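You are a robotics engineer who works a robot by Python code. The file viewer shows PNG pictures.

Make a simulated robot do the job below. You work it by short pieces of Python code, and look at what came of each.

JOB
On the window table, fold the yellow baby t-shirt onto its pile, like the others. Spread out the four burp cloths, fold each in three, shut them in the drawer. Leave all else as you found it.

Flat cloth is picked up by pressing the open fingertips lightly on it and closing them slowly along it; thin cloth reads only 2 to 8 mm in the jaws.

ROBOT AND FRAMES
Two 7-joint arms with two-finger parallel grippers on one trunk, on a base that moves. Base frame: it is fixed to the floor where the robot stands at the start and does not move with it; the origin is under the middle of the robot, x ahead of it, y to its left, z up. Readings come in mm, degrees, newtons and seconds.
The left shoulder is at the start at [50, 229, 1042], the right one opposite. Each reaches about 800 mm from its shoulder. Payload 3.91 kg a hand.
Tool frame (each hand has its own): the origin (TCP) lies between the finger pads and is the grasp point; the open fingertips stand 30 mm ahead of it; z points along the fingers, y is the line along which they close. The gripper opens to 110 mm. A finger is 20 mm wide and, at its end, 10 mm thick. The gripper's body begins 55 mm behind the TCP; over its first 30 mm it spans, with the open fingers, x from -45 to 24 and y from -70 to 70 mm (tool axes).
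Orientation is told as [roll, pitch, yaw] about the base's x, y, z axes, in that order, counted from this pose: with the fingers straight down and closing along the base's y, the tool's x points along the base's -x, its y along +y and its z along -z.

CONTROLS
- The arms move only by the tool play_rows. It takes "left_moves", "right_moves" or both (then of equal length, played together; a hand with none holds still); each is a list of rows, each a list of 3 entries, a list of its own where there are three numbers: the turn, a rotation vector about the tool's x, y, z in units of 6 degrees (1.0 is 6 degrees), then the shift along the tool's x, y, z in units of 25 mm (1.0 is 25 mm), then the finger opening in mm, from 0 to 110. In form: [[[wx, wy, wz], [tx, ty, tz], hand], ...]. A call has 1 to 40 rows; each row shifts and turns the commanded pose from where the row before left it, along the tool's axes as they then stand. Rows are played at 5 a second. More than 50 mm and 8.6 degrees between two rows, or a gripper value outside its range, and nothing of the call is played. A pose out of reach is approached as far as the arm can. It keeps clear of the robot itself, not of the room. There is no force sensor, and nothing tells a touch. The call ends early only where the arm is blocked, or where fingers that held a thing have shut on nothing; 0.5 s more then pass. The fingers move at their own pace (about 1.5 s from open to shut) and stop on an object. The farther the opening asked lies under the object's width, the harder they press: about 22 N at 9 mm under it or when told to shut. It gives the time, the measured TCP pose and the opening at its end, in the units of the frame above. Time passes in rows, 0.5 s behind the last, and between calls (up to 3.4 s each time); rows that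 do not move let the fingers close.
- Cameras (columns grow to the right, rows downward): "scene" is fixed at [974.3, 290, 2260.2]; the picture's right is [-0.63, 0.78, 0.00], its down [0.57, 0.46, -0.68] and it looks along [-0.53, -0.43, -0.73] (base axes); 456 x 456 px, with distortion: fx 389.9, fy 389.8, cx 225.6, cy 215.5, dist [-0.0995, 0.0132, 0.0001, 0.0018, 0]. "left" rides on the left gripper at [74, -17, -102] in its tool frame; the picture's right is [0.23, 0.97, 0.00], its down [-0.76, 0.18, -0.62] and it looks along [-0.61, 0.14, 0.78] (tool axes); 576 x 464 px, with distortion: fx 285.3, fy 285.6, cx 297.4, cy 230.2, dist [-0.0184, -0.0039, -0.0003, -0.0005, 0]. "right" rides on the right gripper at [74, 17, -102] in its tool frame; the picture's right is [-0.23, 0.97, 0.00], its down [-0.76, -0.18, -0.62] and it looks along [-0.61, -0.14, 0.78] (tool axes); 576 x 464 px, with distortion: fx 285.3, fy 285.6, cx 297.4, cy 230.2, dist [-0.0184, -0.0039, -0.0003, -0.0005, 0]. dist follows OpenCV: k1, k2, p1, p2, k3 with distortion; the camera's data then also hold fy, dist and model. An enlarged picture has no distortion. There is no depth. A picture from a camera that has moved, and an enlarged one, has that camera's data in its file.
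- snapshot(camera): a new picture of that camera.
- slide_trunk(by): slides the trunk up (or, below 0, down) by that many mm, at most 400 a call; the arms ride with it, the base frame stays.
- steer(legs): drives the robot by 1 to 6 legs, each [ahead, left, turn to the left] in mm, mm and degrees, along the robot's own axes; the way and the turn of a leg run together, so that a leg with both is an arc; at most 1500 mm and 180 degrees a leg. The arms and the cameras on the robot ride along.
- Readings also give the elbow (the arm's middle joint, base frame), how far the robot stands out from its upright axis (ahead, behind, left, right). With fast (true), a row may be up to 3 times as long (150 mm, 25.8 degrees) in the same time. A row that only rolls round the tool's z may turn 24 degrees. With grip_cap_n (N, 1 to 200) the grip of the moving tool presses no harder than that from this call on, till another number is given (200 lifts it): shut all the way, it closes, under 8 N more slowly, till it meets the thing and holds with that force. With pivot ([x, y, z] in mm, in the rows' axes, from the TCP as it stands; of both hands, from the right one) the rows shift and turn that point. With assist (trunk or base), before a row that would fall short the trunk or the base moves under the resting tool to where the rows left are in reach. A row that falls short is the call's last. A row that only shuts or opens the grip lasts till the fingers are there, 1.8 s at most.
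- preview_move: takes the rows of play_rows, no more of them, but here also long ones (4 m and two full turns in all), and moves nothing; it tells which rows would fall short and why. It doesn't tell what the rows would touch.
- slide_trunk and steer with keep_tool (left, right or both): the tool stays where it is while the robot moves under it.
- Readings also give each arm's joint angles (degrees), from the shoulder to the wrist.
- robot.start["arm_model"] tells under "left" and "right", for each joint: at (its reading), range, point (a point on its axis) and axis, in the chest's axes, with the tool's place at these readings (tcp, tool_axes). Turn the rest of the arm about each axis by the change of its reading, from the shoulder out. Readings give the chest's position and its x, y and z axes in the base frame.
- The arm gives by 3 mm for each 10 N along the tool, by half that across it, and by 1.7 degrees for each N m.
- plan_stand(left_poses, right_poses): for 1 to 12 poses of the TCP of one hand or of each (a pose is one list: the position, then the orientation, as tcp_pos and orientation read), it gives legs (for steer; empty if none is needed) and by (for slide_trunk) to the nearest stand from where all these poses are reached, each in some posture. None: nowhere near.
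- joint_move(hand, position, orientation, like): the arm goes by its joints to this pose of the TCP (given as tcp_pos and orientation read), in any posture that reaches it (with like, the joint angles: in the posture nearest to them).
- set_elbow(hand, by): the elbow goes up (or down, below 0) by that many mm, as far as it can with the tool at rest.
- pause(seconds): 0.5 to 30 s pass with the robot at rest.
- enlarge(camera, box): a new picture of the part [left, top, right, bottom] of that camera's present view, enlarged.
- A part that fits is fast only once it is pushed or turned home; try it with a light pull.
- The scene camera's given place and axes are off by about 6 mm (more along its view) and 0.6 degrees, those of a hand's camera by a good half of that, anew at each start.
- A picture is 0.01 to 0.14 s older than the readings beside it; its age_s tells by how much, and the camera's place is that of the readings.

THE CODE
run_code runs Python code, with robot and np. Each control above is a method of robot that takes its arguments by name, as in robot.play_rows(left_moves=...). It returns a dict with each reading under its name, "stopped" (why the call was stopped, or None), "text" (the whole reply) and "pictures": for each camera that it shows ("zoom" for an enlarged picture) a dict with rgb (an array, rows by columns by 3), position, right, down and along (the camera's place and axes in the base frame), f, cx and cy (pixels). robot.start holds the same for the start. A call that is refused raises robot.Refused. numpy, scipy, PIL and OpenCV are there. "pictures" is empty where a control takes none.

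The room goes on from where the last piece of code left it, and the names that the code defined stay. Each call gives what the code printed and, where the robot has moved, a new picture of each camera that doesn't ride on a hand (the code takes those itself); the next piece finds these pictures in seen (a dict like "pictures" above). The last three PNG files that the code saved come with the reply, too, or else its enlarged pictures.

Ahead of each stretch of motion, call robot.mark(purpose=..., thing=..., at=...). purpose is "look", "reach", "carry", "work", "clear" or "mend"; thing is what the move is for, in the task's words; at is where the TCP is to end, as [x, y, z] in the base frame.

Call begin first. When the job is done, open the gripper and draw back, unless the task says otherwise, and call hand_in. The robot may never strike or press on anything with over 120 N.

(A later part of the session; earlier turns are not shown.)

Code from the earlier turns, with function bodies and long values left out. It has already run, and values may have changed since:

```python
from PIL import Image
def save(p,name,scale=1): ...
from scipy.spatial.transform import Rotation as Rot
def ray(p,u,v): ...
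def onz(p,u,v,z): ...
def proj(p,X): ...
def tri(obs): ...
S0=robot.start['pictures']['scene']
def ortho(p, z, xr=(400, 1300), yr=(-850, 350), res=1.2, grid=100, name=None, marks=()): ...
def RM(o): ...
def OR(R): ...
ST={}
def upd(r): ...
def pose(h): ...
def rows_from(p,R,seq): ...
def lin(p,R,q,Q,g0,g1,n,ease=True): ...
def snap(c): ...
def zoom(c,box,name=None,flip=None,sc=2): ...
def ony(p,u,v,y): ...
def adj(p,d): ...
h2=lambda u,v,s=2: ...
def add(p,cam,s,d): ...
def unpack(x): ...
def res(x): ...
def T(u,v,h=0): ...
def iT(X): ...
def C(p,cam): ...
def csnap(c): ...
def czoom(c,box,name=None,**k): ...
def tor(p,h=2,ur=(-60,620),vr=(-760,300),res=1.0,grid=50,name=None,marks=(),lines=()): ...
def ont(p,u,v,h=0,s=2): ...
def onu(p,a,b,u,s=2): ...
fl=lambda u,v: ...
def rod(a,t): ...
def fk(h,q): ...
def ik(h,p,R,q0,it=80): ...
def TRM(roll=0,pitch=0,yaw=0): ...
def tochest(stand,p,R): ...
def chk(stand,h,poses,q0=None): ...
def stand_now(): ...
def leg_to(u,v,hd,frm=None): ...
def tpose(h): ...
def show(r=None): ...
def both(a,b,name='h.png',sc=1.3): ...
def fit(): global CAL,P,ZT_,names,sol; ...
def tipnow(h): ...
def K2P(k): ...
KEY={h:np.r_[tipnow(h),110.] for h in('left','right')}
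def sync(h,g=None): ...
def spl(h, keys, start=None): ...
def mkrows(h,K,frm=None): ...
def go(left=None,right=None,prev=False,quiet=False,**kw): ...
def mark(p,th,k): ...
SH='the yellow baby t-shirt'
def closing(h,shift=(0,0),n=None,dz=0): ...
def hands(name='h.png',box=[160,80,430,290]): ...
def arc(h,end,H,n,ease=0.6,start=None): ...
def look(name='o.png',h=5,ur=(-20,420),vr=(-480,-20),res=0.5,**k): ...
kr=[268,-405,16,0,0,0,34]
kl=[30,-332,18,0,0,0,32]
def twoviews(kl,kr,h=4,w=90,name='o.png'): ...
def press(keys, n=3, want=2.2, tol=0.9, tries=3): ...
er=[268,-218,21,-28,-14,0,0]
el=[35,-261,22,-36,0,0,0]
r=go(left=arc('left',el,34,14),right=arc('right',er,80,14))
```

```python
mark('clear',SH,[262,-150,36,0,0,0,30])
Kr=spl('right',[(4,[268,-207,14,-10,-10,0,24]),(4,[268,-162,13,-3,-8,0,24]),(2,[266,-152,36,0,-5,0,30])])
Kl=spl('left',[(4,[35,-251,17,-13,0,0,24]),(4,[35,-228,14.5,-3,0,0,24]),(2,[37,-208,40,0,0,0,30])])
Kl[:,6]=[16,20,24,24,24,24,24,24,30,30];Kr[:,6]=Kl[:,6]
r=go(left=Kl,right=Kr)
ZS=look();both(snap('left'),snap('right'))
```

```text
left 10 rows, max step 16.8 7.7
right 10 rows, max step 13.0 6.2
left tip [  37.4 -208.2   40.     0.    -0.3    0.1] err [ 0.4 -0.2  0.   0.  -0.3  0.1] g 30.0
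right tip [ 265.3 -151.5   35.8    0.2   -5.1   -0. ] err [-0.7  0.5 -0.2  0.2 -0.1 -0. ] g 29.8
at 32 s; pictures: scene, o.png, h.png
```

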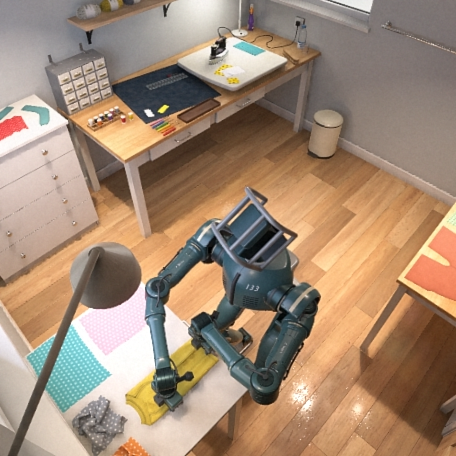

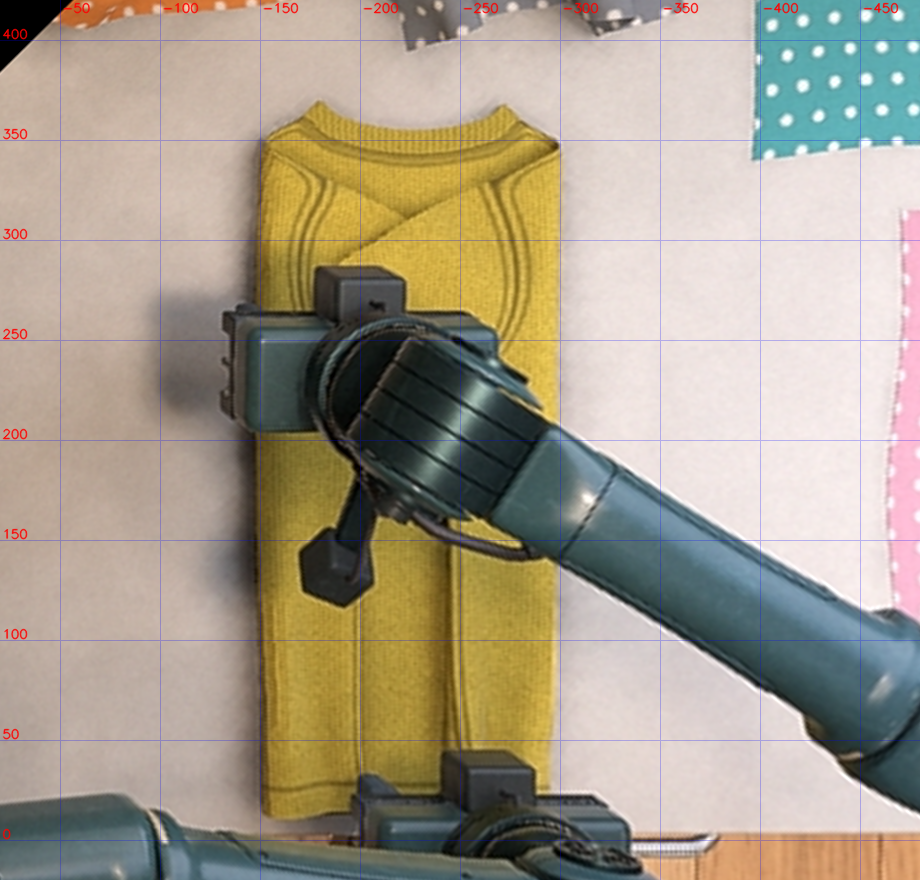

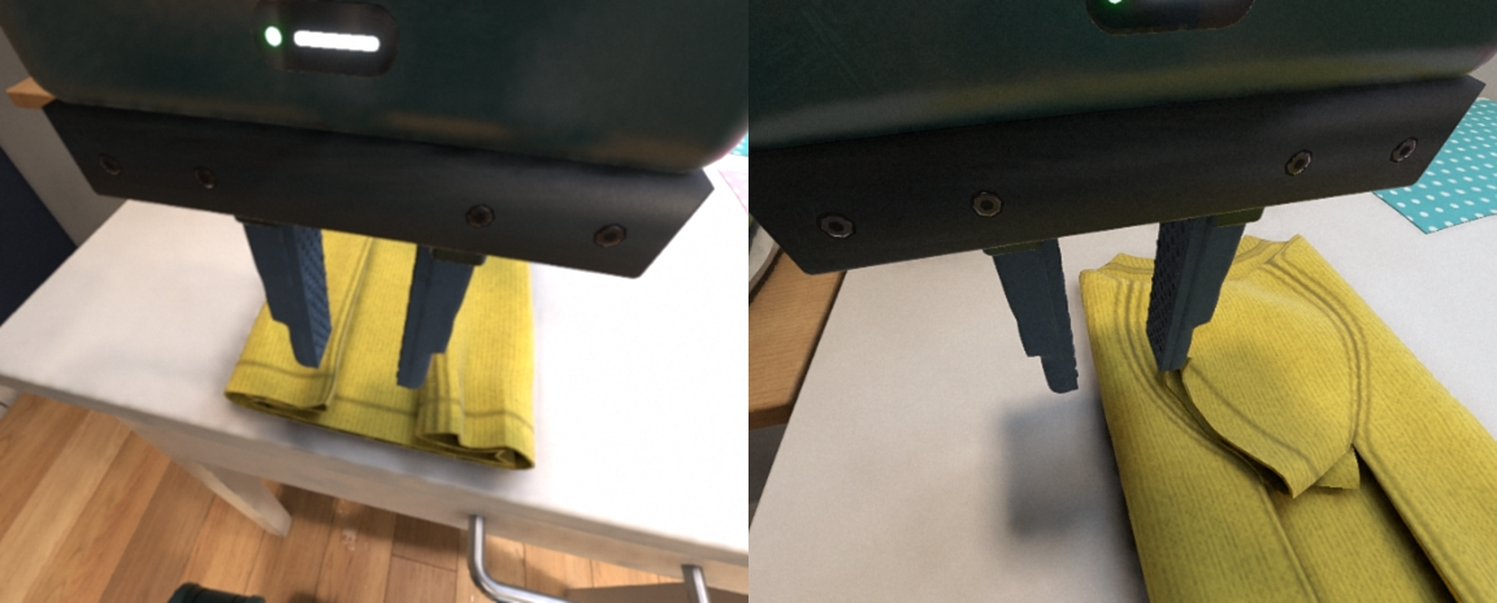

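```python
def ori(a,yaw,pitch,spin=0):
    R=Rot.from_euler('z',spin,degrees=True).as_matrix()@Rot.from_euler('y',a,degrees=True).as_matrix()@RM([0,pitch,yaw])
    o=OR(R);o[2]+=360*round((yaw+spin-o[2])/360);return list(o)
def ck(st,h,keys,q0=None):
    q=np.array(ST[h+'_joint angles'] if q0 is None else q0,float);prev=None
    for k in keys:
        k=np.array(k,float)
        for s in([1] if prev is None else [.25,.5,.75,1]):
            kk=k if prev is None else prev+(k-prev)*s
            q,e=ik(h,*tochest(st,*K2P(kk)),q)
        prev=k;pts=fk(h,q)[2]
        print('  ',h,k[:6].round(),'err',round(e),q.round().astype(int),'wrist',pts[5].round(),'elb',pts[3].round())
    return q
st=stand_now()
ql=ck(st,'left',[KEY['left'][:6],[318,-169,10]+ori(2,90,25),[190,-169,110]+ori(-10,90,25),[77,-169,30]+ori(-20,90,25)])
qr=ck(st,'right',[KEY['right'][:6],[318,-281,10]+ori(2,-90,25),[190,-281,110]+ori(-10,-90,25),[77,-281,30]+ori(-20,-90,25)])
for ub in(-470,-520):
    st2=(ub,-225,0,1041);print(st2)
    ql2=ck(st2,'left',[[77,-169,30]+ori(-20,90,25),[-5,-167,5]+ori(-58,90,10),[-30,-167,260]+ori(0,90,10)],ql)
    qr2=ck(st2,'right',[[77,-281,30]+ori(-20,-90,25),[-5,-283,5]+ori(-58,-90,38),[-30,-283,260]+ori(0,-90,38)],qr)
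for st3 in[(-40,330,-30,1100),(-20,380,-40,1100),(30,430,-50,1100)]:
    print(st3)
    ck(st3,'left',[[468,70,230]+ori(0,90,10,-90),[468,200,60]+ori(-15,90,10,-90)],ql2)
    ck(st3,'right',[[352,70,230]+ori(0,-90,38,-90),[352,200,60]+ori(-15,-90,38,-90)],qr2)
S=C(S0,'scene')
print('other table',[iT(onz(S,*uv,760)) for uv in[(398,280),(455,208),(455,325)]],iT(onz(S,362,347,0)))
print('thing',[iT(onz(S,*uv,0)) for uv in[(442,440),(455,455)]],[iT(onz(S,*uv,450)) for uv in[(442,405)]])
print('wall',iT([1165,790,0]),iT([690,830,0]))
```

```text
left [  37. -208.   40.    0.    0.    0.] err 0 [100  19 -99 118 -84  80 -82] wrist [323.  15.   1.] elb [346. 310.  51.]
   left [ 318. -169.   10.    2.   25.   91.] err 0 [ 87  16 -95  49 -65  72 -61] wrist [612. 144. -50.] elb [353. 294. -17.]
   left [ 190. -169.  110.  -11.   25.   85.] err 0 [103  39 -98 105 -77  61 -29] wrist [443. 146.  47.] elb [297. 409.  55.]
   left [  77. -169.   30.  -22.   23.   81.] err 0 [  99   46 -109  137 -118   53    5] wrist [296. 147. -42.] elb [277. 439.  28.]
   right [ 266. -152.   36.    0.   -5.    0.] err 0 [  94   -7  -99   51  -85   82 -122] wrist [533.  69.  -4.] elb [ 355. -172.   18.]
   right [ 318. -281.   10.   -2.   25.  -91.] err 0 [ 85  18 -91  51 -70  74 -59] wrist [ 610. -154.  -50.] elb [ 350. -304.  -26.]
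   right [ 190. -281.  110.   11.   25.  -85.] err 0 [ 98  41 -92 106 -81  65 -27] wrist [ 440. -152.   47.] elb [ 296. -416.   35.]
   right [  77. -281.   30.   22.   23.  -81.] err 0 [  92   48 -102  137 -119   57    3] wrist [ 294. -151.  -42.] elb [ 271. -448.    3.]
(-470, -225, 0, 1041)
   left [  77. -169.   30.  -22.   23.   81.] err 0 [  97   35 -108   96  -90   45  -33] wrist [479. 149. -42.] elb [314. 390.  28.]
   left [  -5. -167.    5.  -58.    5.   81.] err 4 [ 114    6 -145  128 -162   72   60] wrist [ 282.   92. -137.] elb [339. 252. 111.]
   left [ -30. -167.  260.   -0.   10.   90.] err 0 [ 142   20 -123   88  -36   78  -40] wrist [440.  96. 217.] elb [241. 321. 227.]
   right [  77. -281.   30.   22.   23.  -81.] err 0 [  92   36 -100   96  -93   49  -33] wrist [ 479. -149.  -42.] elb [ 313. -395.    6.]
   right [  -5. -283.    5.   64.   19.  -56.] err 0 [  33   50  -60  125 -162   36  -30] wrist [ 318. -194. -163.] elb [ 172. -456. -173.]
   right [ -30. -283.  260.    0.   38.  -90.] err 0 [ 83  34 -47  99 -74  95 -21] wrist [ 440. -193.  174.] elb [ 316. -389.  -17.]
(-520, -225, 0, 1041)
   left [  77. -169.   30.  -22.   23.   81.] err 0 [  95   30 -105   82  -82   46  -44] wrist [529. 149. -42.] elb [329. 365.  18.]
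   left [  -5. -167.    5.  -58.    5.   81.] err 5 [ 114    9 -145  119 -162   63   55] wrist [ 332.   92. -137.] elb [339. 265. 109.]
   left [ -30. -167.  260.   -0.   10.   90.] err 0 [ 136   16 -123   75  -37   81  -46] wrist [490.  96. 217.] elb [268. 299. 210.]
   right [  77. -281.   30.   22.   23.  -81.] err 0 [ 91  30 -99  82 -87  50 -44] wrist [ 529. -149.  -42.] elb [ 328. -368.   -0.]
   right [  -5. -283.    5.   64.   19.  -56.] err 0 [  52   50  -77  116 -162   29  -20] wrist [ 368. -194. -163.] elb [ 221. -454. -129.]
   right [ -30. -283.  260.    0.   38.  -90.] err 0 [ 98  36 -70  86 -63  84 -34] wrist [ 490. -193.  174.] elb [ 309. -395.   44.]
(-40, 330, -30, 1100)
   left [468.  70. 230.  -0.  10.   0.] err 0 [ 111   -3 -116   34  -47   98 -117] wrist [603.  48. 128.] elb [342. 195. 101.]
   left [468. 200.  60. -15.  10.  -3.] err 0 [ 106   36 -123   89  -59   56 -113] wrist [510. 209. -49.] elb [304. 397.  63.]
   right [ 352.   70.  230.    0.   38. -180.] err 0 [ 103   36  -88  120 -107   72   59] wrist [352. -97.  85.] elb [ 306. -393.   62.]
   right [ 352.  200.   60.   19.   36. -169.] err 0 [  90    1 -108  114 -137   85   86] wrist [265.  55. -91.] elb [ 360. -217.   -3.]
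(-20, 380, -40, 1100)
   left [468.  70. 230.  -0.  10.   0.] err 0 [ 113    6 -118   44  -47   94 -108] wrist [602. 101. 128.] elb [338. 245. 114.]
   left [468. 200.  60. -15.  10.  -3.] err 0 [ 110   43 -128   97  -63   52 -103] wrist [483. 243. -49.] elb [278. 428.  71.]
   right [ 352.   70.  230.    0.   38. -180.] err 0 [ 102   32  -87  113 -103   66   46] wrist [380. -85.  85.] elb [ 317. -378.   58.]
   right [ 352.  200.   60.   19.   36. -169.] err 0 [  90    3 -107  114 -139   79   78] wrist [268.  49. -91.] elb [ 361. -225.   -7.]
(30, 430, -50, 1100)
   left [468.  70. 230.  -0.  10.   0.] err 0 [ 117   15 -120   57  -46   88  -96] wrist [582. 133. 128.] elb [325. 290. 131.]
   left [468. 200.  60. -15.  10.  -3.] err 0 [ 116   47 -134  107  -69   47  -87] wrist [439. 253. -49.] elb [254. 448.  85.]
   right [ 352.   70.  230.    0.   38. -180.] err 0 [100  32 -86 110 -98  63  33] wrist [396. -88.  85.] elb [ 319. -377.   50.]
   right [ 352.  200.   60.   19.   36. -169.] err 0 [  88    8 -107  119 -142   74   69] wrist [262.  24. -91.] elb [ 359. -251.  -18.]
other table [array([-829.6,  164.1,  -21.3]), array([-1479.2,   172. ,   -21.3]), array([-797.5,  460.3,  -21.3])] [-865.6  189.9 -781.3]
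thing [array([-710.2,  803.9, -781.3]), array([-688.3,  892.4, -781.3])] [array([-623.9,  628.3, -331.3])]
wall [ 558.   789.1 -781.3] [  81.3  782.9 -781.3]
at 32 s; pictures: none, as the robot has not moved
```

```python
kl=[322,-166,30]+ori(2,90,25)+[38];kr=[318,-281,25]+ori(2,-90,25)+[38]
mark('reach',SH,kl)
r=go(left=spl('left',[(6,[80,-125,65,0,10,28,34]),(6,[240,-120,65,1,22,70,38]),(5,kl)]),
     right=spl('right',[(6,[285,-275,60,0,8,-28,34]),(6,[305,-315,55,-1,22,-70,38]),(5,kr)]))
if r: show(r);twoviews(kl,kr,h=7);both(snap('left'),snap('right'))
```

```text
left 17 rows, max step 32.1 8.1
right 17 rows, max step 29.7 8.2
left tip [ 322.  -166.6   30.9    2.4   24.8   91. ] err [-0.  -0.6  0.9  0.2 -0.2  0. ] g 38.9
right tip [ 317.6 -280.8   24.4   -2.4   25.1  -91. ] err [-0.4  0.2 -0.6 -0.2  0.1 -0.1] g 38.9
left [ 323.  -154.    58.1] [ 2.4 24.8 91. ] g 38.9 j [ 90  16 -97  50 -63  74 -61] el [ 69.  73. 257.]
right [ 318.6 -293.5   51.5] [ -2.4  25.1 -91. ] g 38.9 j [ 88  18 -94  53 -67  73 -59] el [  68. -529.  248.]
stand [-286.1 -225.     0.5 1041.8] t 36.4
at 36 s; pictures: scene, o.png, h.png
```

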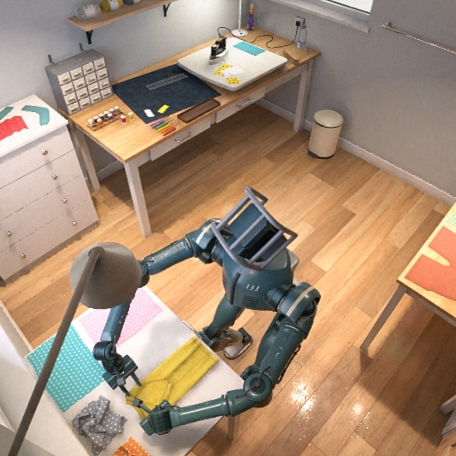

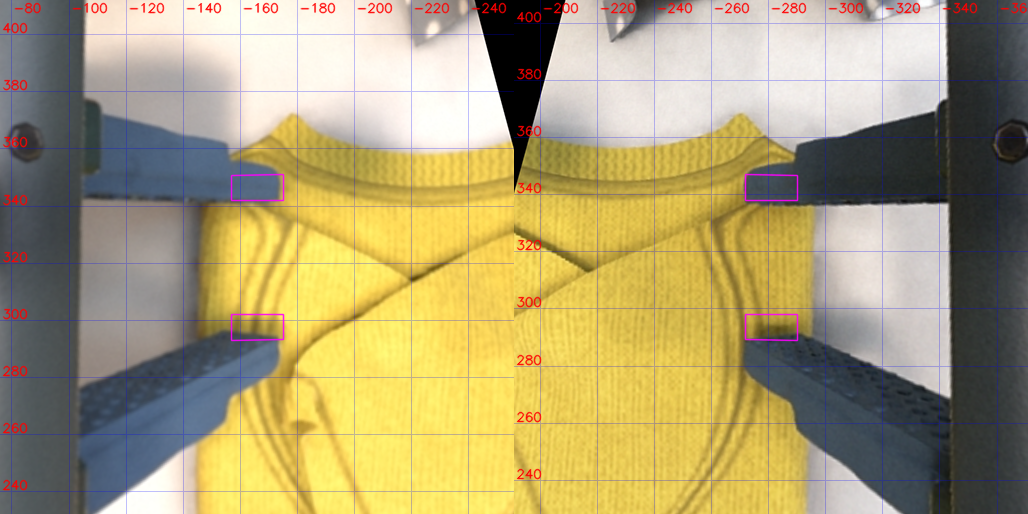

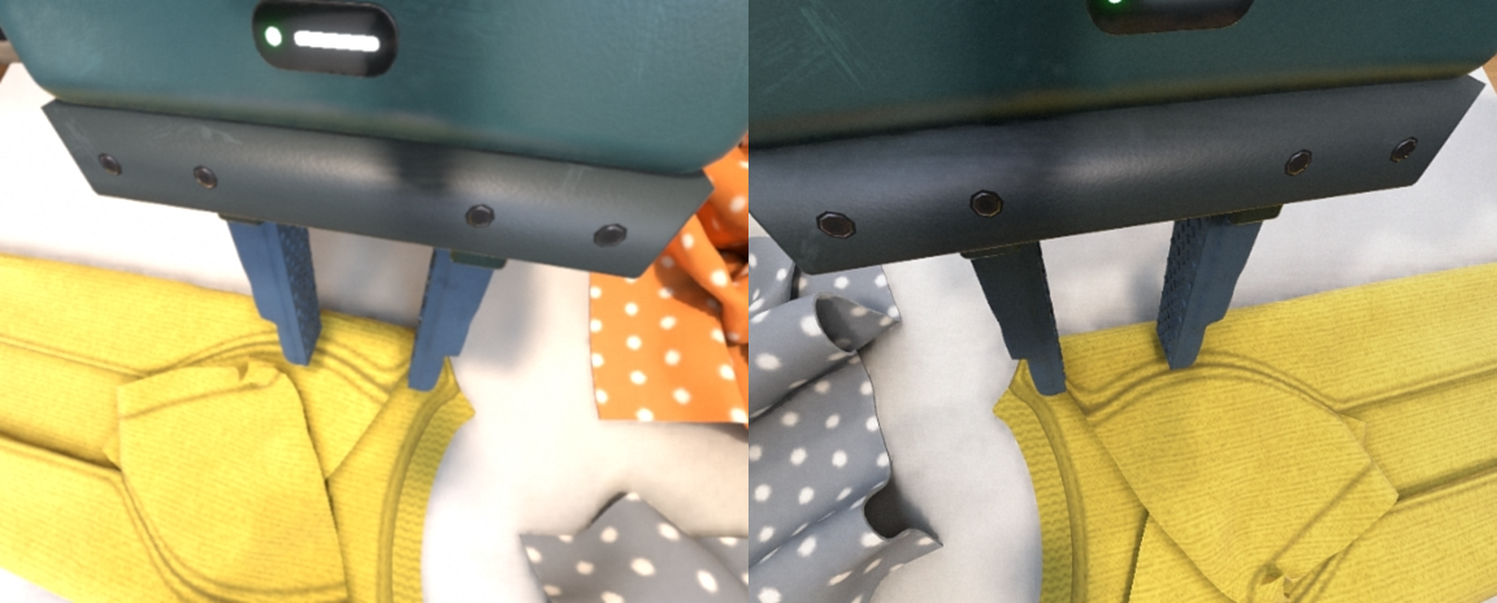

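```python
def closing(h,shift=(0,0),n=None,gend=5,dz=0,gmin=13):
    k=KEY[h].copy();g0=k[6]
    if n is None: n=max(2,int(round((g0-gmin)/4.5)))
    gs=[g0]+list(np.linspace(g0,gmin,n+1)[1:])+[0,0,0];out=[]
    for i,g in enumerate(gs):
        gn=gs[min(i+1,len(gs)-1)]
        s=min(1,(g0-max(gn,gend))/(g0-gend));q=k.copy();q[0]+=shift[0]*s;q[1]+=shift[1]*s;q[2]+=dz*s;q[6]=g;out.append(q)
    return np.array(out)
kl[2]=10;kr[2]=4.5;kl[0]=321;kl[6]=kr[6]=39;KEY['left'][6]=KEY['right'][6]=39;kl[1]=-165;kr[1]=-279
mark('reach',SH,kl)
press(dict(left=kl,right=kr))
mark('work',SH,[307]+kl[1:])
r=go(left=closing('left',(-14,0),5,9,gmin=16),right=closing('right',(-14,0),5,9,gmin=16),quiet=True)
hands();ZS=look()
```

```text
left tip [ 322.  -165.7   13.2    2.1   25.    90.8] err [ 1.  -0.7  3.2 -0.1  0.  -0.2] g 38.9
right tip [ 317.  -278.     5.1   -2.2   25.2  -90.8] err [-1.   1.   0.6  0.   0.2  0.1] g 38.9
right tip [ 317.  -278.     4.6   -2.2   25.2  -90.8] err [-1.   1.   2.3  0.   0.2  0.1] g 38.9
left tip [ 307.7 -165.8   13.1    1.7   25.1   90.7] err [ 0.7 -0.8  3.1 -0.5  0.1 -0.3] g 7.7
right tip [ 303.5 -278.     4.3   -2.    25.1  -91. ] err [-0.5  1.   2.1  0.2  0.1 -0.1] g 7.7
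at 45 s; pictures: scene, h.png, o.png
```

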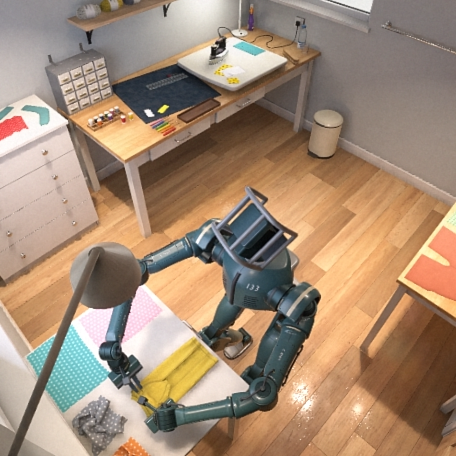

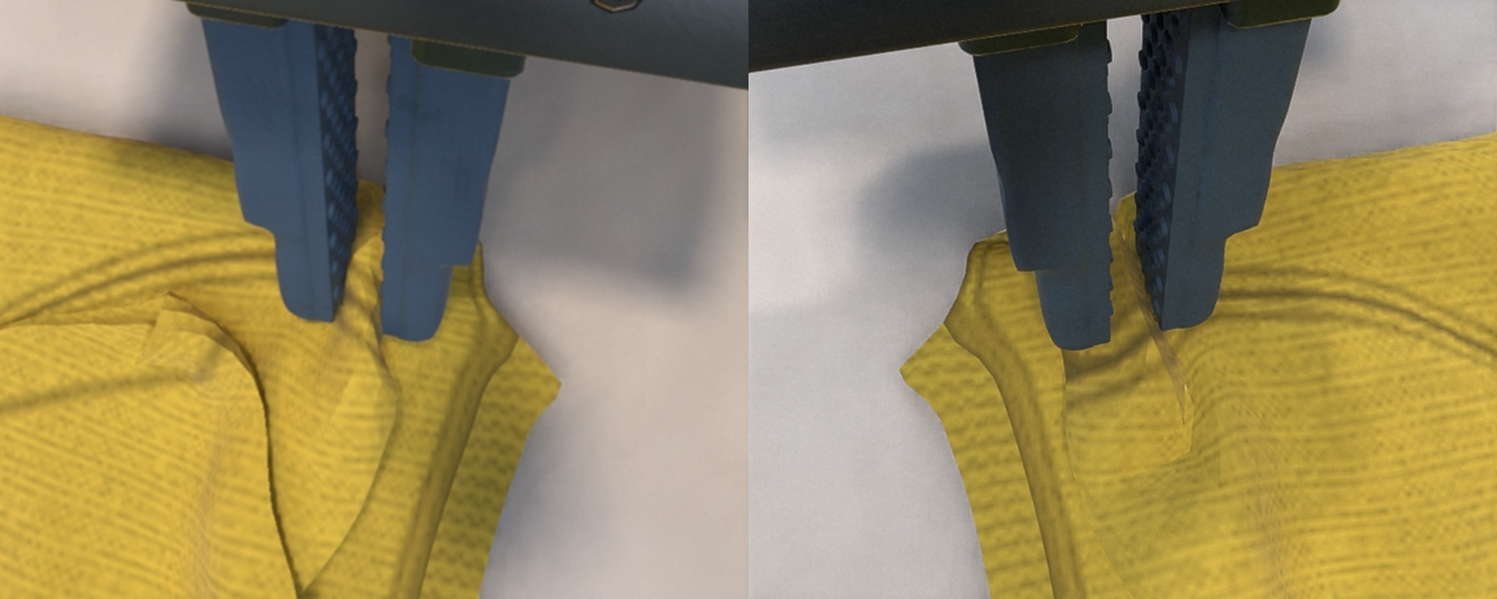

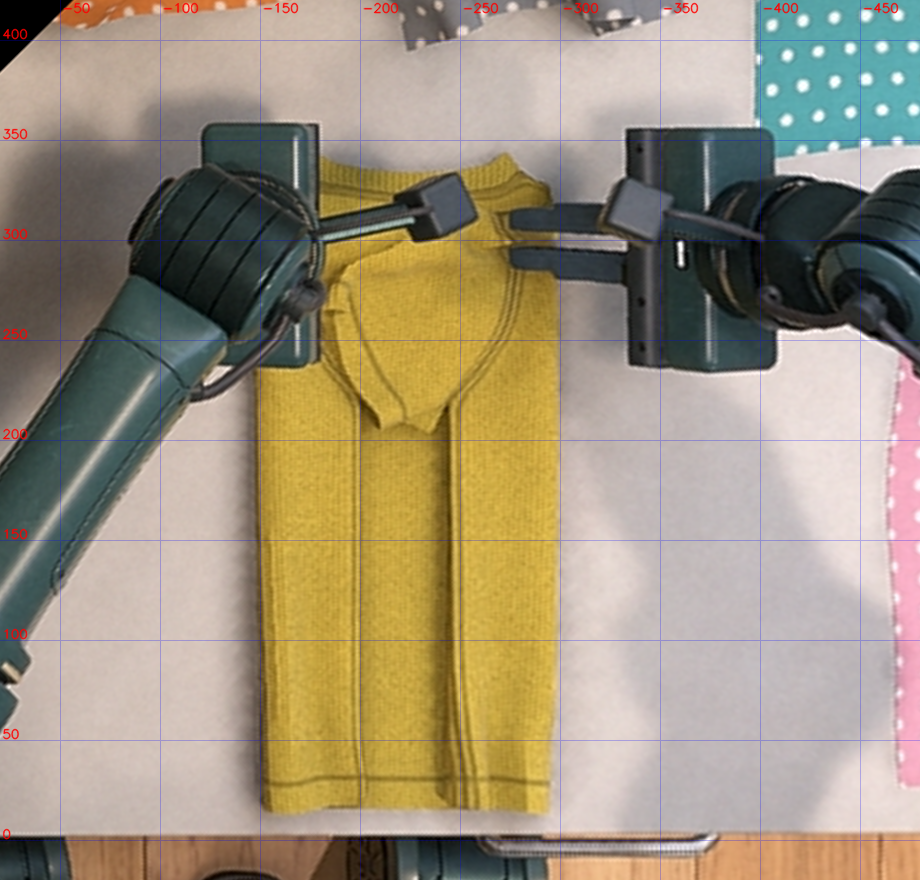

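```python
el=[89,-165,37]+ori(-20,90,25)+[0];er=[83,-279,32]+ori(-20,-90,25)+[0]
mark('work',SH,el)
r=go(left=arc('left',el,98,14),right=arc('right',er,92,14))
if r: show(r);both(snap('left'),snap('right'));ZS=look();hands('h2.png')
```

```text
left 14 rows, max step 32.6 2.0
right 14 rows, max step 33.1 2.0
left tip [  89.4 -166.    37.3  -21.9   23.7   80.8] err [ 0.4 -1.   0.3 -0.   0.3 -0.2] g 7.2
right tip [  81.9 -278.1   31.3   21.5   23.6  -81.1] err [-1.1  0.9 -0.7 -0.4  0.2 -0.2] g 4.1
left [  80.1 -153.2   62.8] [-21.9  23.7  80.8] g 7.2 j [ 102   46 -110  135 -115   51    3] el [-11. 217. 299.]
right [  72.7 -290.8   56.9] [ 21.5  23.6 -81.1] g 4.1 j [  95   47 -105  136 -117   55    4] el [  -8. -665.  275.]
stand [-286.1 -225.     0.5 1040.5] t 48.2
at 52 s; pictures: scene, h.png, o.png, h2.png
```

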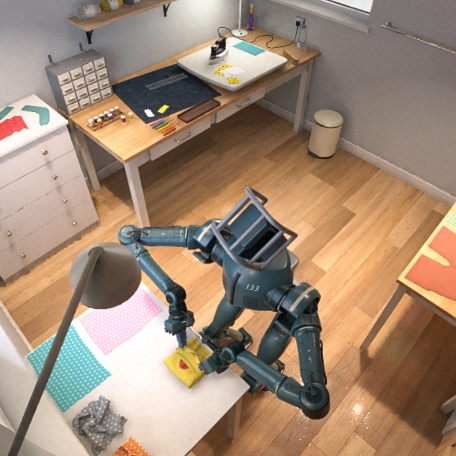

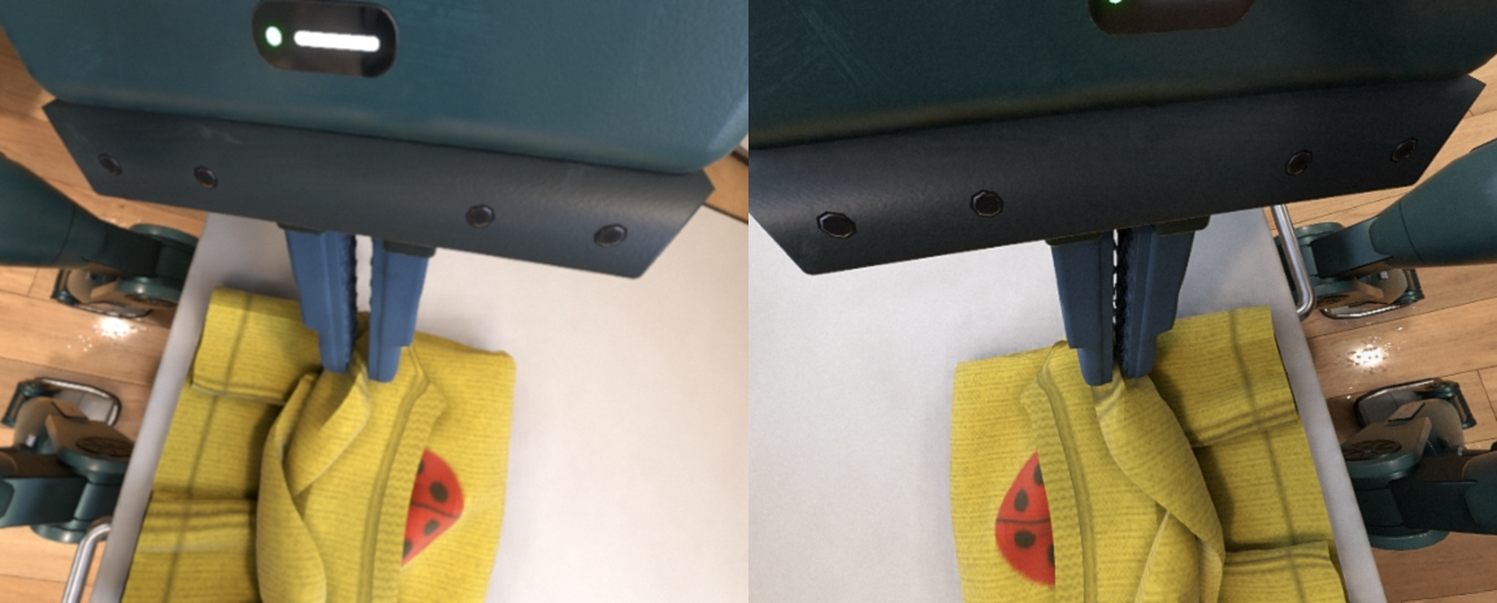

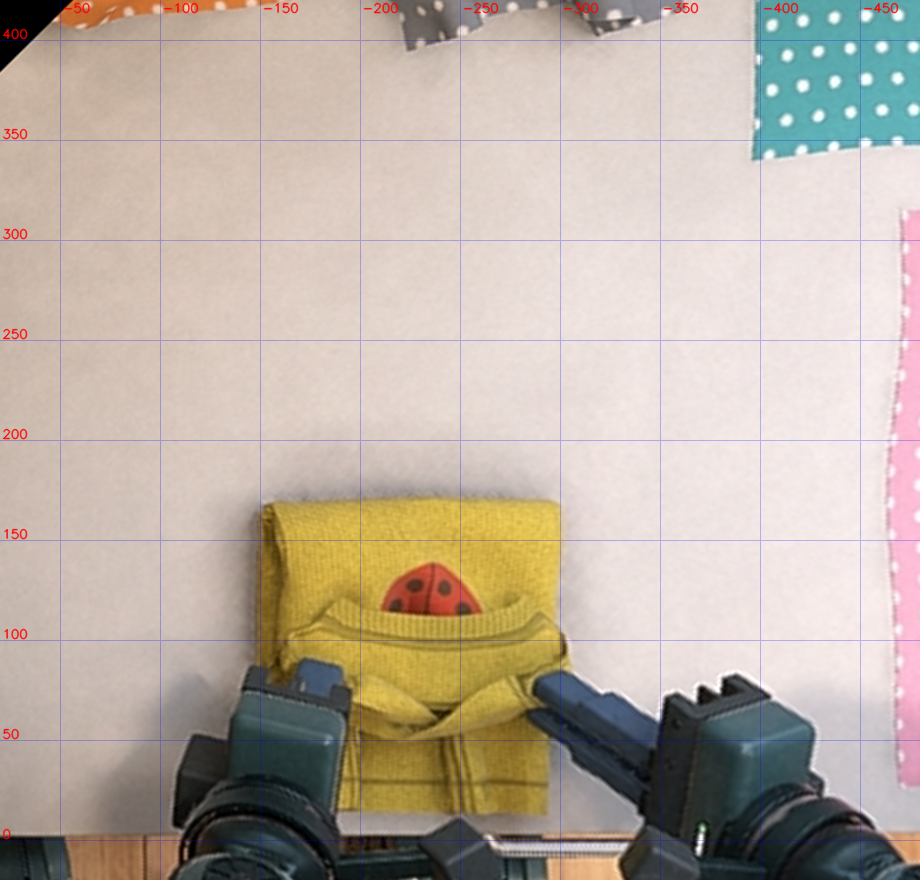

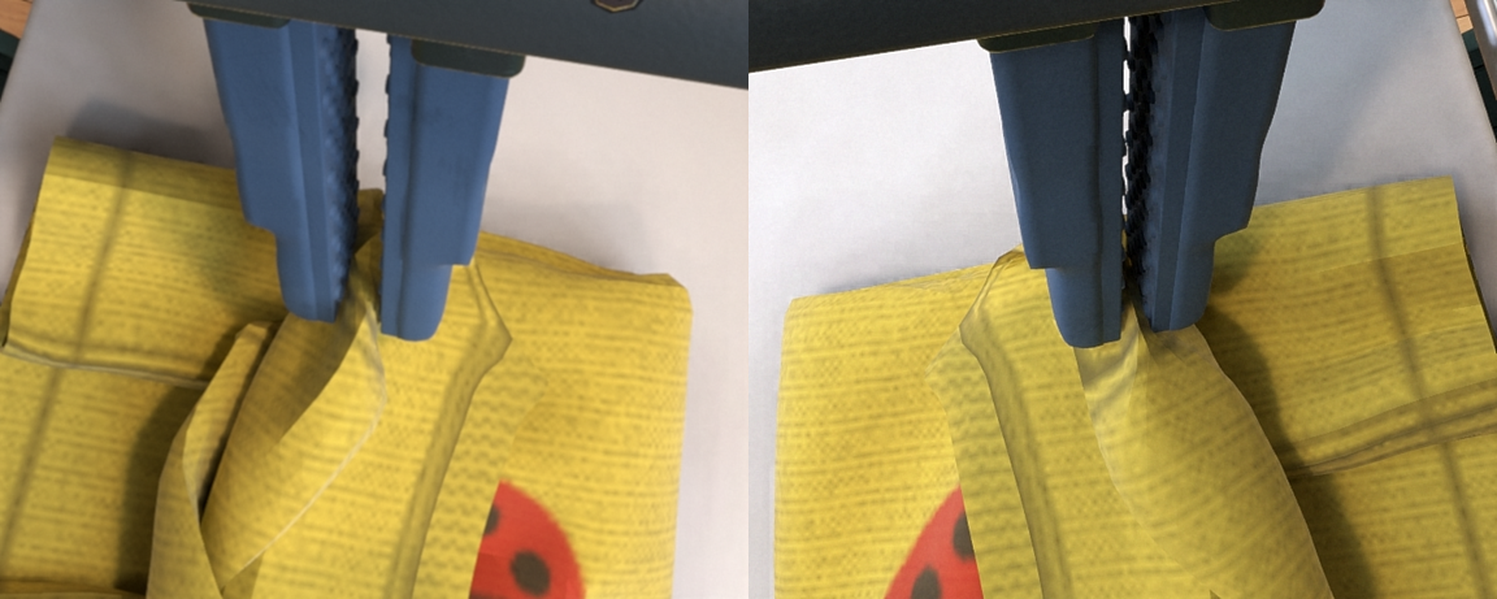

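```python
def two(u,h,a,g,du=6,dh=5,vl=-165,vr=-279,pl=25,pr=25):
    return [u+du,vl,h+dh]+ori(a,90,pl)+[g],[u,vr,h]+ori(a,-90,pr)+[g]
def spl2(keys): return dict(left=spl('left',[(n,k[0]) for n,k in keys]),right=spl('right',[(n,k[1]) for n,k in keys]))
mark('mend',SH,two(103,30,-24,0)[0])
r=go(**spl2([(4,two(118,86,-18,0)),(4,two(184,116,-14,0)),(4,two(132,80,-20,0)),(3,two(103,30,-24,0))]))
if r: both(snap('left'),snap('right'));ZS=look(ur=(-30,250),vr=(-370,-90),res=0.35)
```

```text
left 15 rows, max step 24.9 2.0
right 15 rows, max step 24.9 2.0
left tip [ 108.9 -165.6   35.4  -26.3   22.6   79.4] err [-0.1 -0.6  0.4 -0.1 -0.1  0.1] g 7.2
right tip [ 101.7 -278.3   28.8   26.3   22.6  -79.1] err [-1.3  0.7 -1.2  0.1 -0.1  0.1] g 3.8
at 58 s; pictures: scene, h.png, o.png
```

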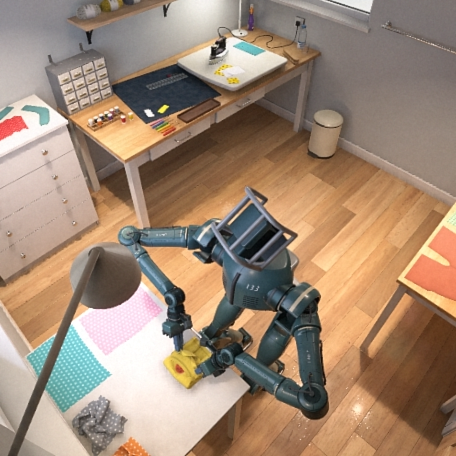

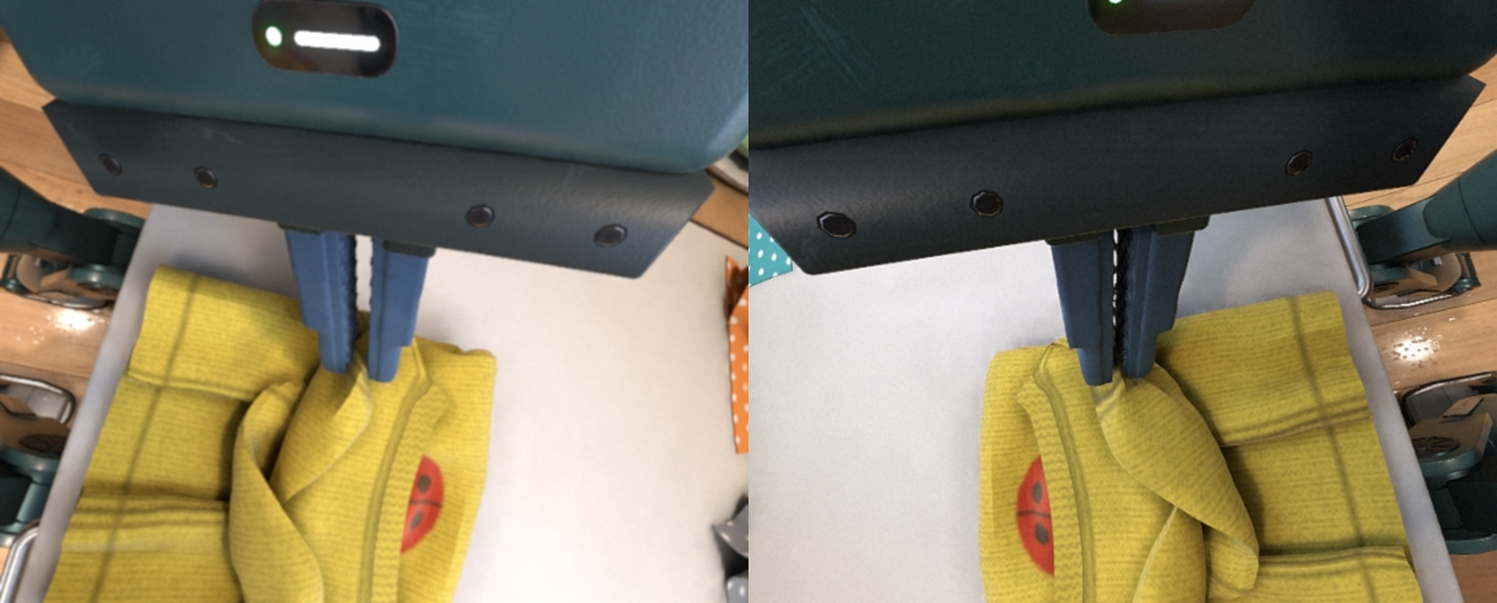

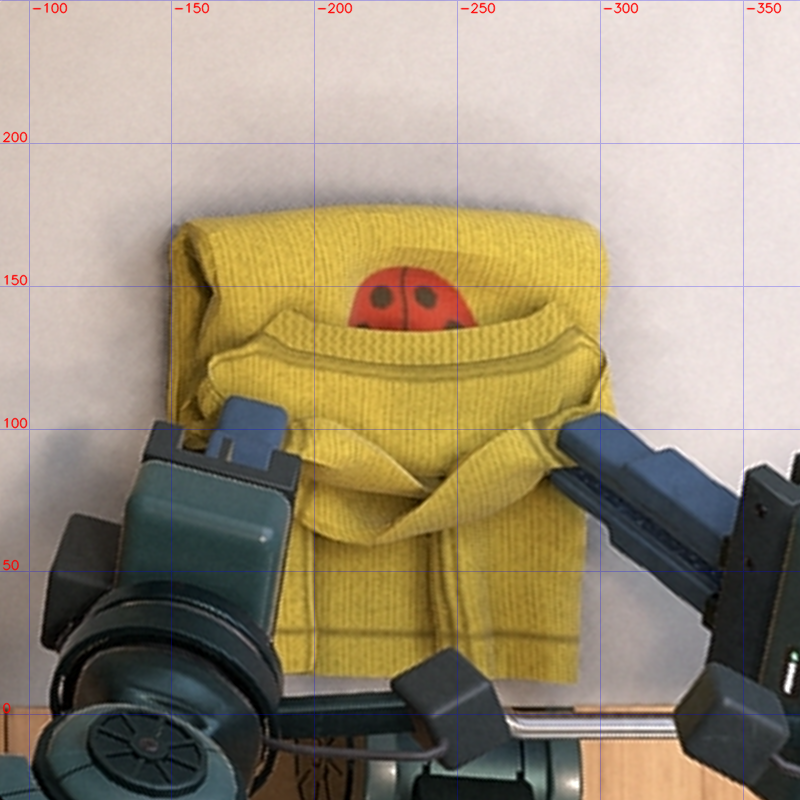

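```python
mark('work',SH,two(5,24,0,24)[0])
K=spl2([(4,two(88,26,-8,24,dh=4.5)),(7,two(12,23,0,24,dh=4)),(2,two(3,44,0,30,dh=4))])
for h in K: K[h][:,6]=[16,20,24,24,24,24,24,24,24,24,24,30,30]
r=go(**K)
if r: both(snap('left'),snap('right'));ZS=look(ur=(-30,250),vr=(-370,-90),res=0.35);show(r)
```

```text
left 13 rows, max step 12.8 5.4
right 13 rows, max step 12.8 5.4
left tip [   9.2 -164.9   48.4    0.    24.9   90.1] err [ 0.2  0.1  0.4  0.  -0.1  0.1] g 30.5
right tip [   2.6 -278.8   43.5    0.2   25.1  -89.9] err [-0.4  0.2 -0.5  0.2  0.1  0.1] g 30.5
left [   9.2 -152.2   75.6] [ 0.  24.9 90.1] g 30.5 j [ 106   47 -110  138  -88   52   -1] el [-17. 220. 316.]
right [   2.6 -291.5   70.7] [  0.2  25.1 -89.9] g 30.5 j [  98   48 -103  140  -92   56    2] el [ -12. -669.  288.]
stand [-286.1 -225.     0.5 1041.9] t 61.3
at 62 s; pictures: scene, h.png, o.png
```

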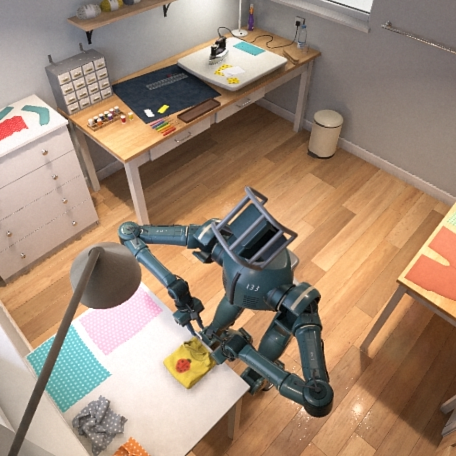

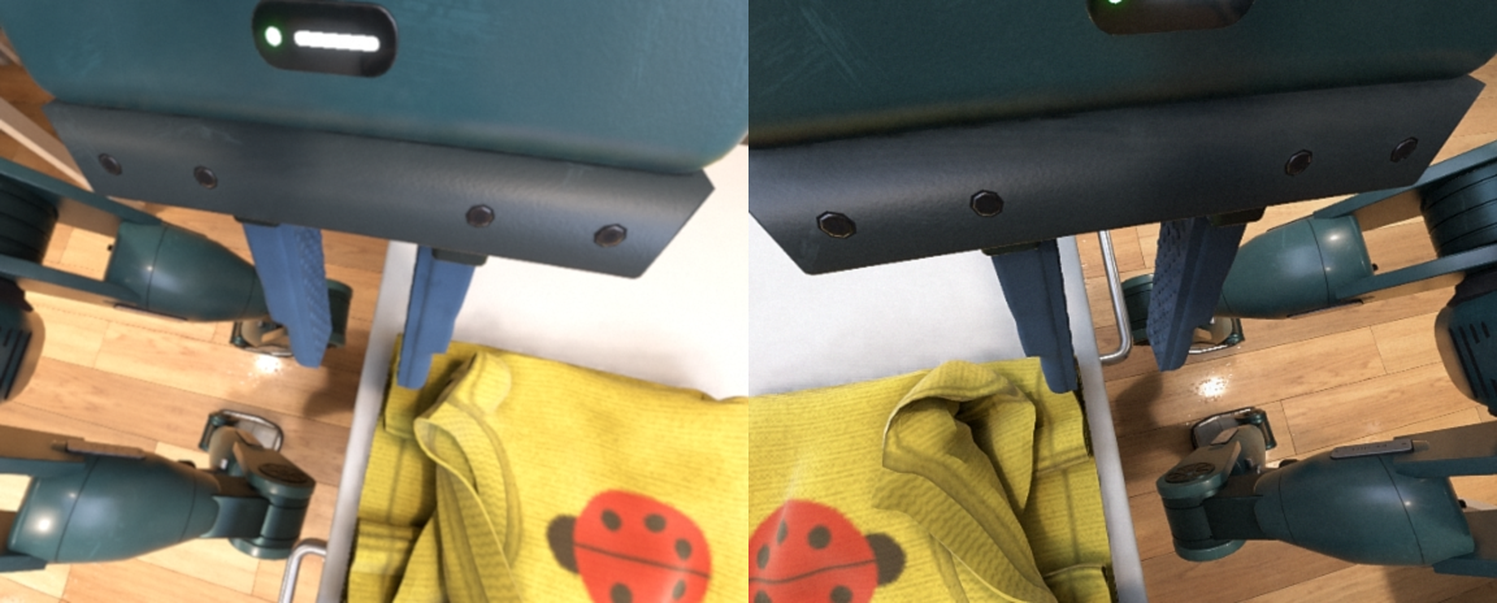

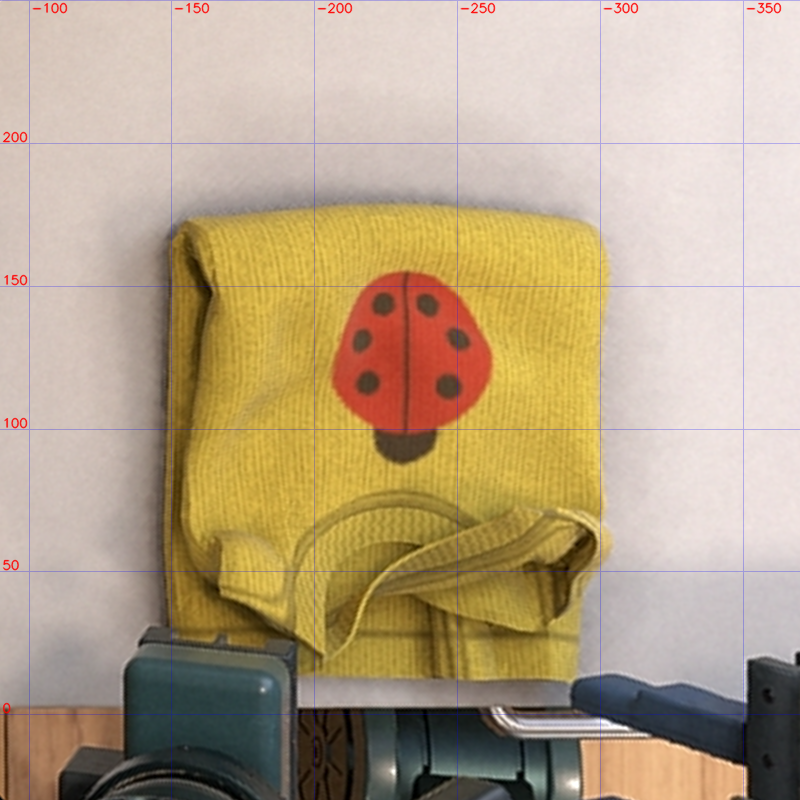

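```python
La=zoom('left',[60,0,340,225],'a.png',flip=False);Ra=zoom('right',[280,0,560,225],'b.png',flip=False)
Sa=czoom('scene',[155,335,225,395],'c.png')
```

```text
at 62 s; pictures: a.png, b.png, c.png
```

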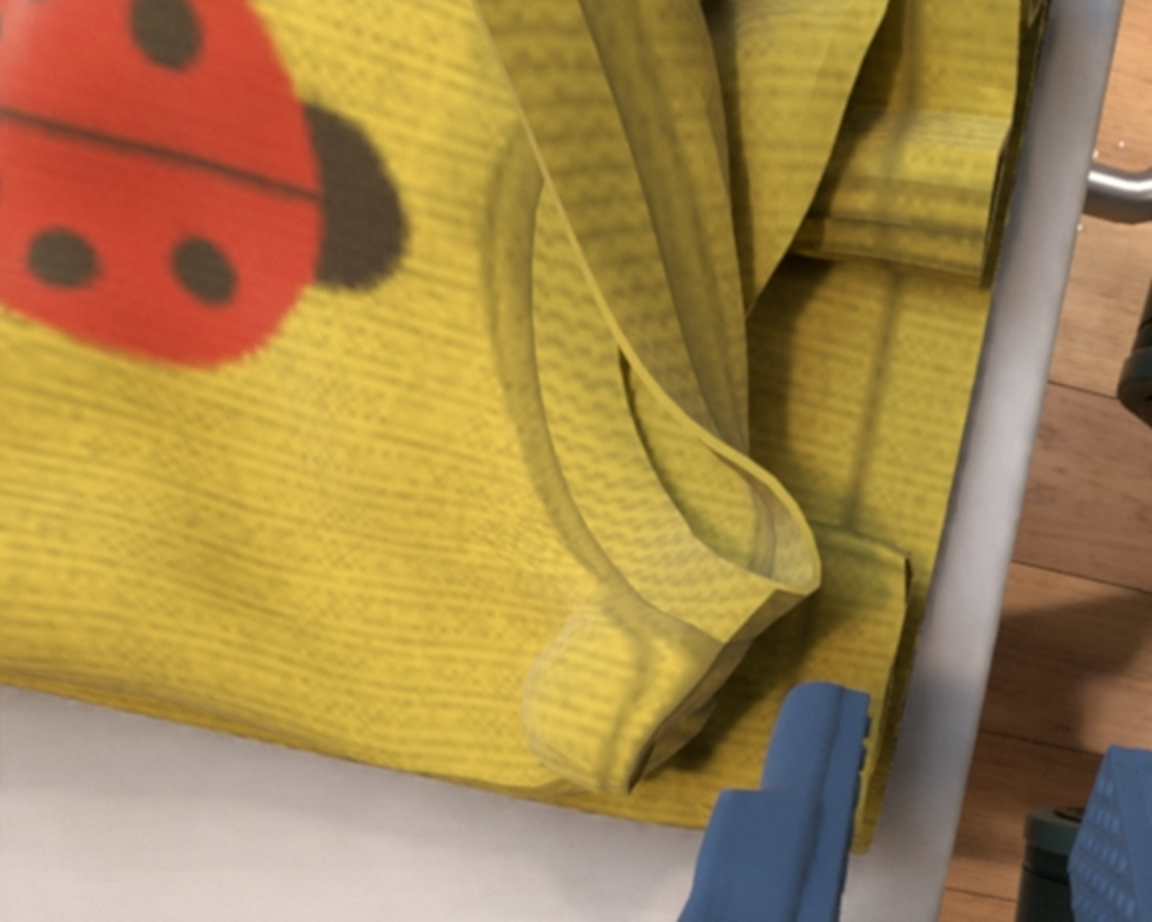

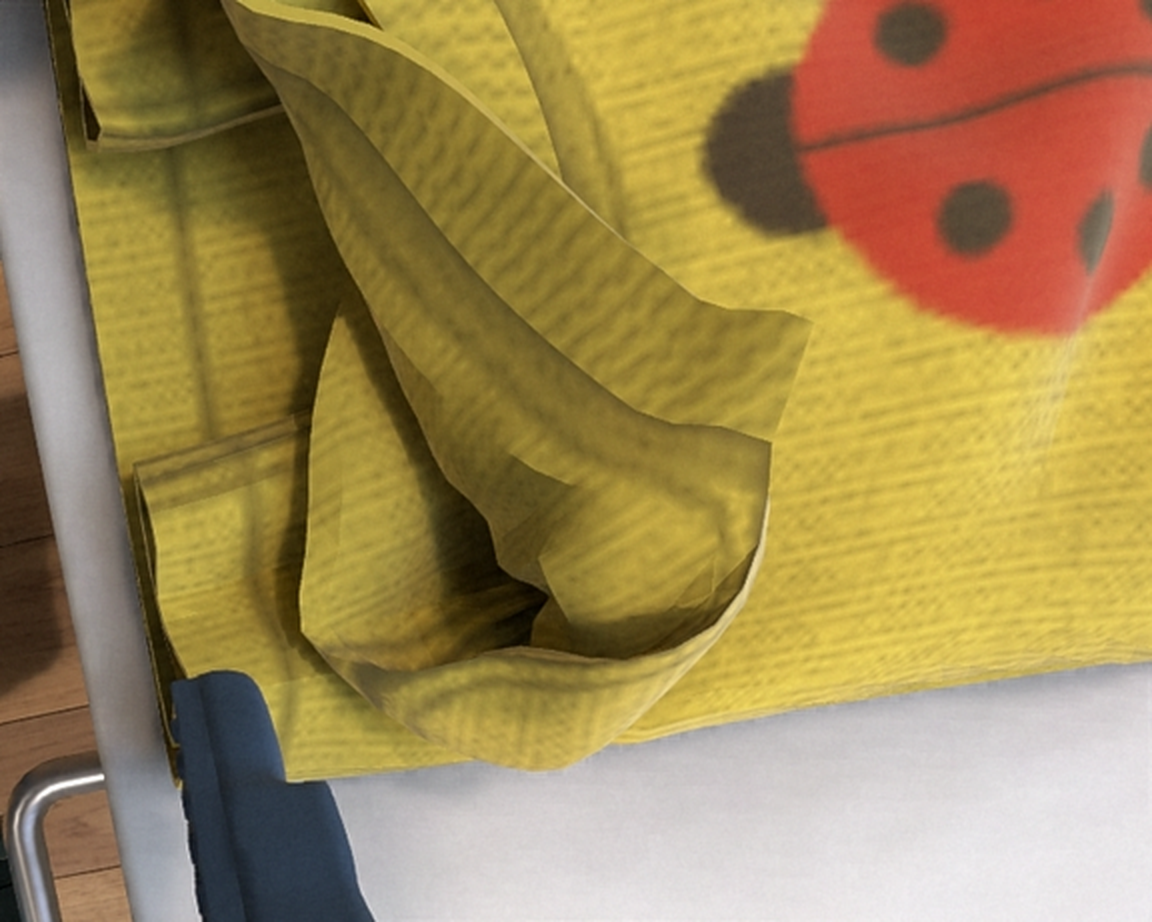

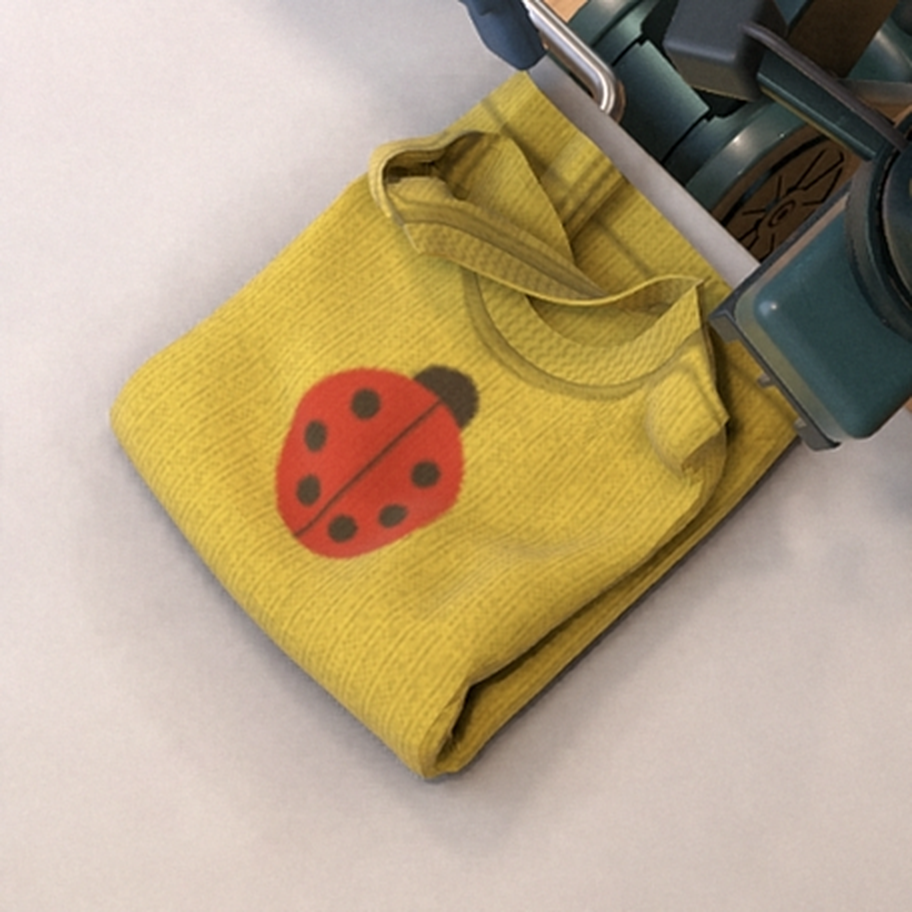

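```python
def t3(*o): 
    X,e=tri([(p,*h2(*uv)) for p,uv in o]);return iT(X),e
print('Rtip',t3((Ra,(812,322)),(Sa,(415,254))))
print('Rneck',t3((Ra,(772,443)),(Sa,(402,222))))
print('Rflap corner',t3((Ra,(302,628)),(Sa,(505,136))))
print('spot',t3((Ra,(975,218)),(Sa,(367,403))),t3((La,(204,270)),(Sa,(425,474))),t3((Ra,(910,35)),(Sa,(425,474))))
print('Ltip',t3((La,(812,592)),(Sa,(698,281))))
print('Lneck',t3((La,(725,642)),(Sa,(702,345))))
print('Lcorner',t3((La,(630,792)),(Sa,(726,420))))
print('hemR',t3((Ra,(180,785)),(Sa,(525,71))))
```

```text
Rtip (array([  86.9, -248.6,   62.5]), [0.8, 0.8])
Rneck (array([  82.9, -259. ,   61.2]), [0.8, 0.8])
Rflap corner (array([  36.4, -267.1,   33.8]), [1.2, 1.2])
spot (array([ 120. , -236.5,   33.2]), [0.0, 0.0]) (array([ 119.7, -209.3,   24.8]), [2.4, 2.4]) (array([ 119.7, -212.4,   23.1]), [0.0, 0.0])
Ltip (array([  34.2, -183.4,   63.8]), [1.3, 1.3])
Lneck (array([  43.5, -174.7,   49. ]), [0.2, 0.2])
Lcorner (array([  53. , -153.9,   47.5]), [0.4, 0.4])
hemR (array([  15. , -285. ,   18.4]), [0.3, 0.3])
at 62 s; pictures: none, as the robot has not moved
```

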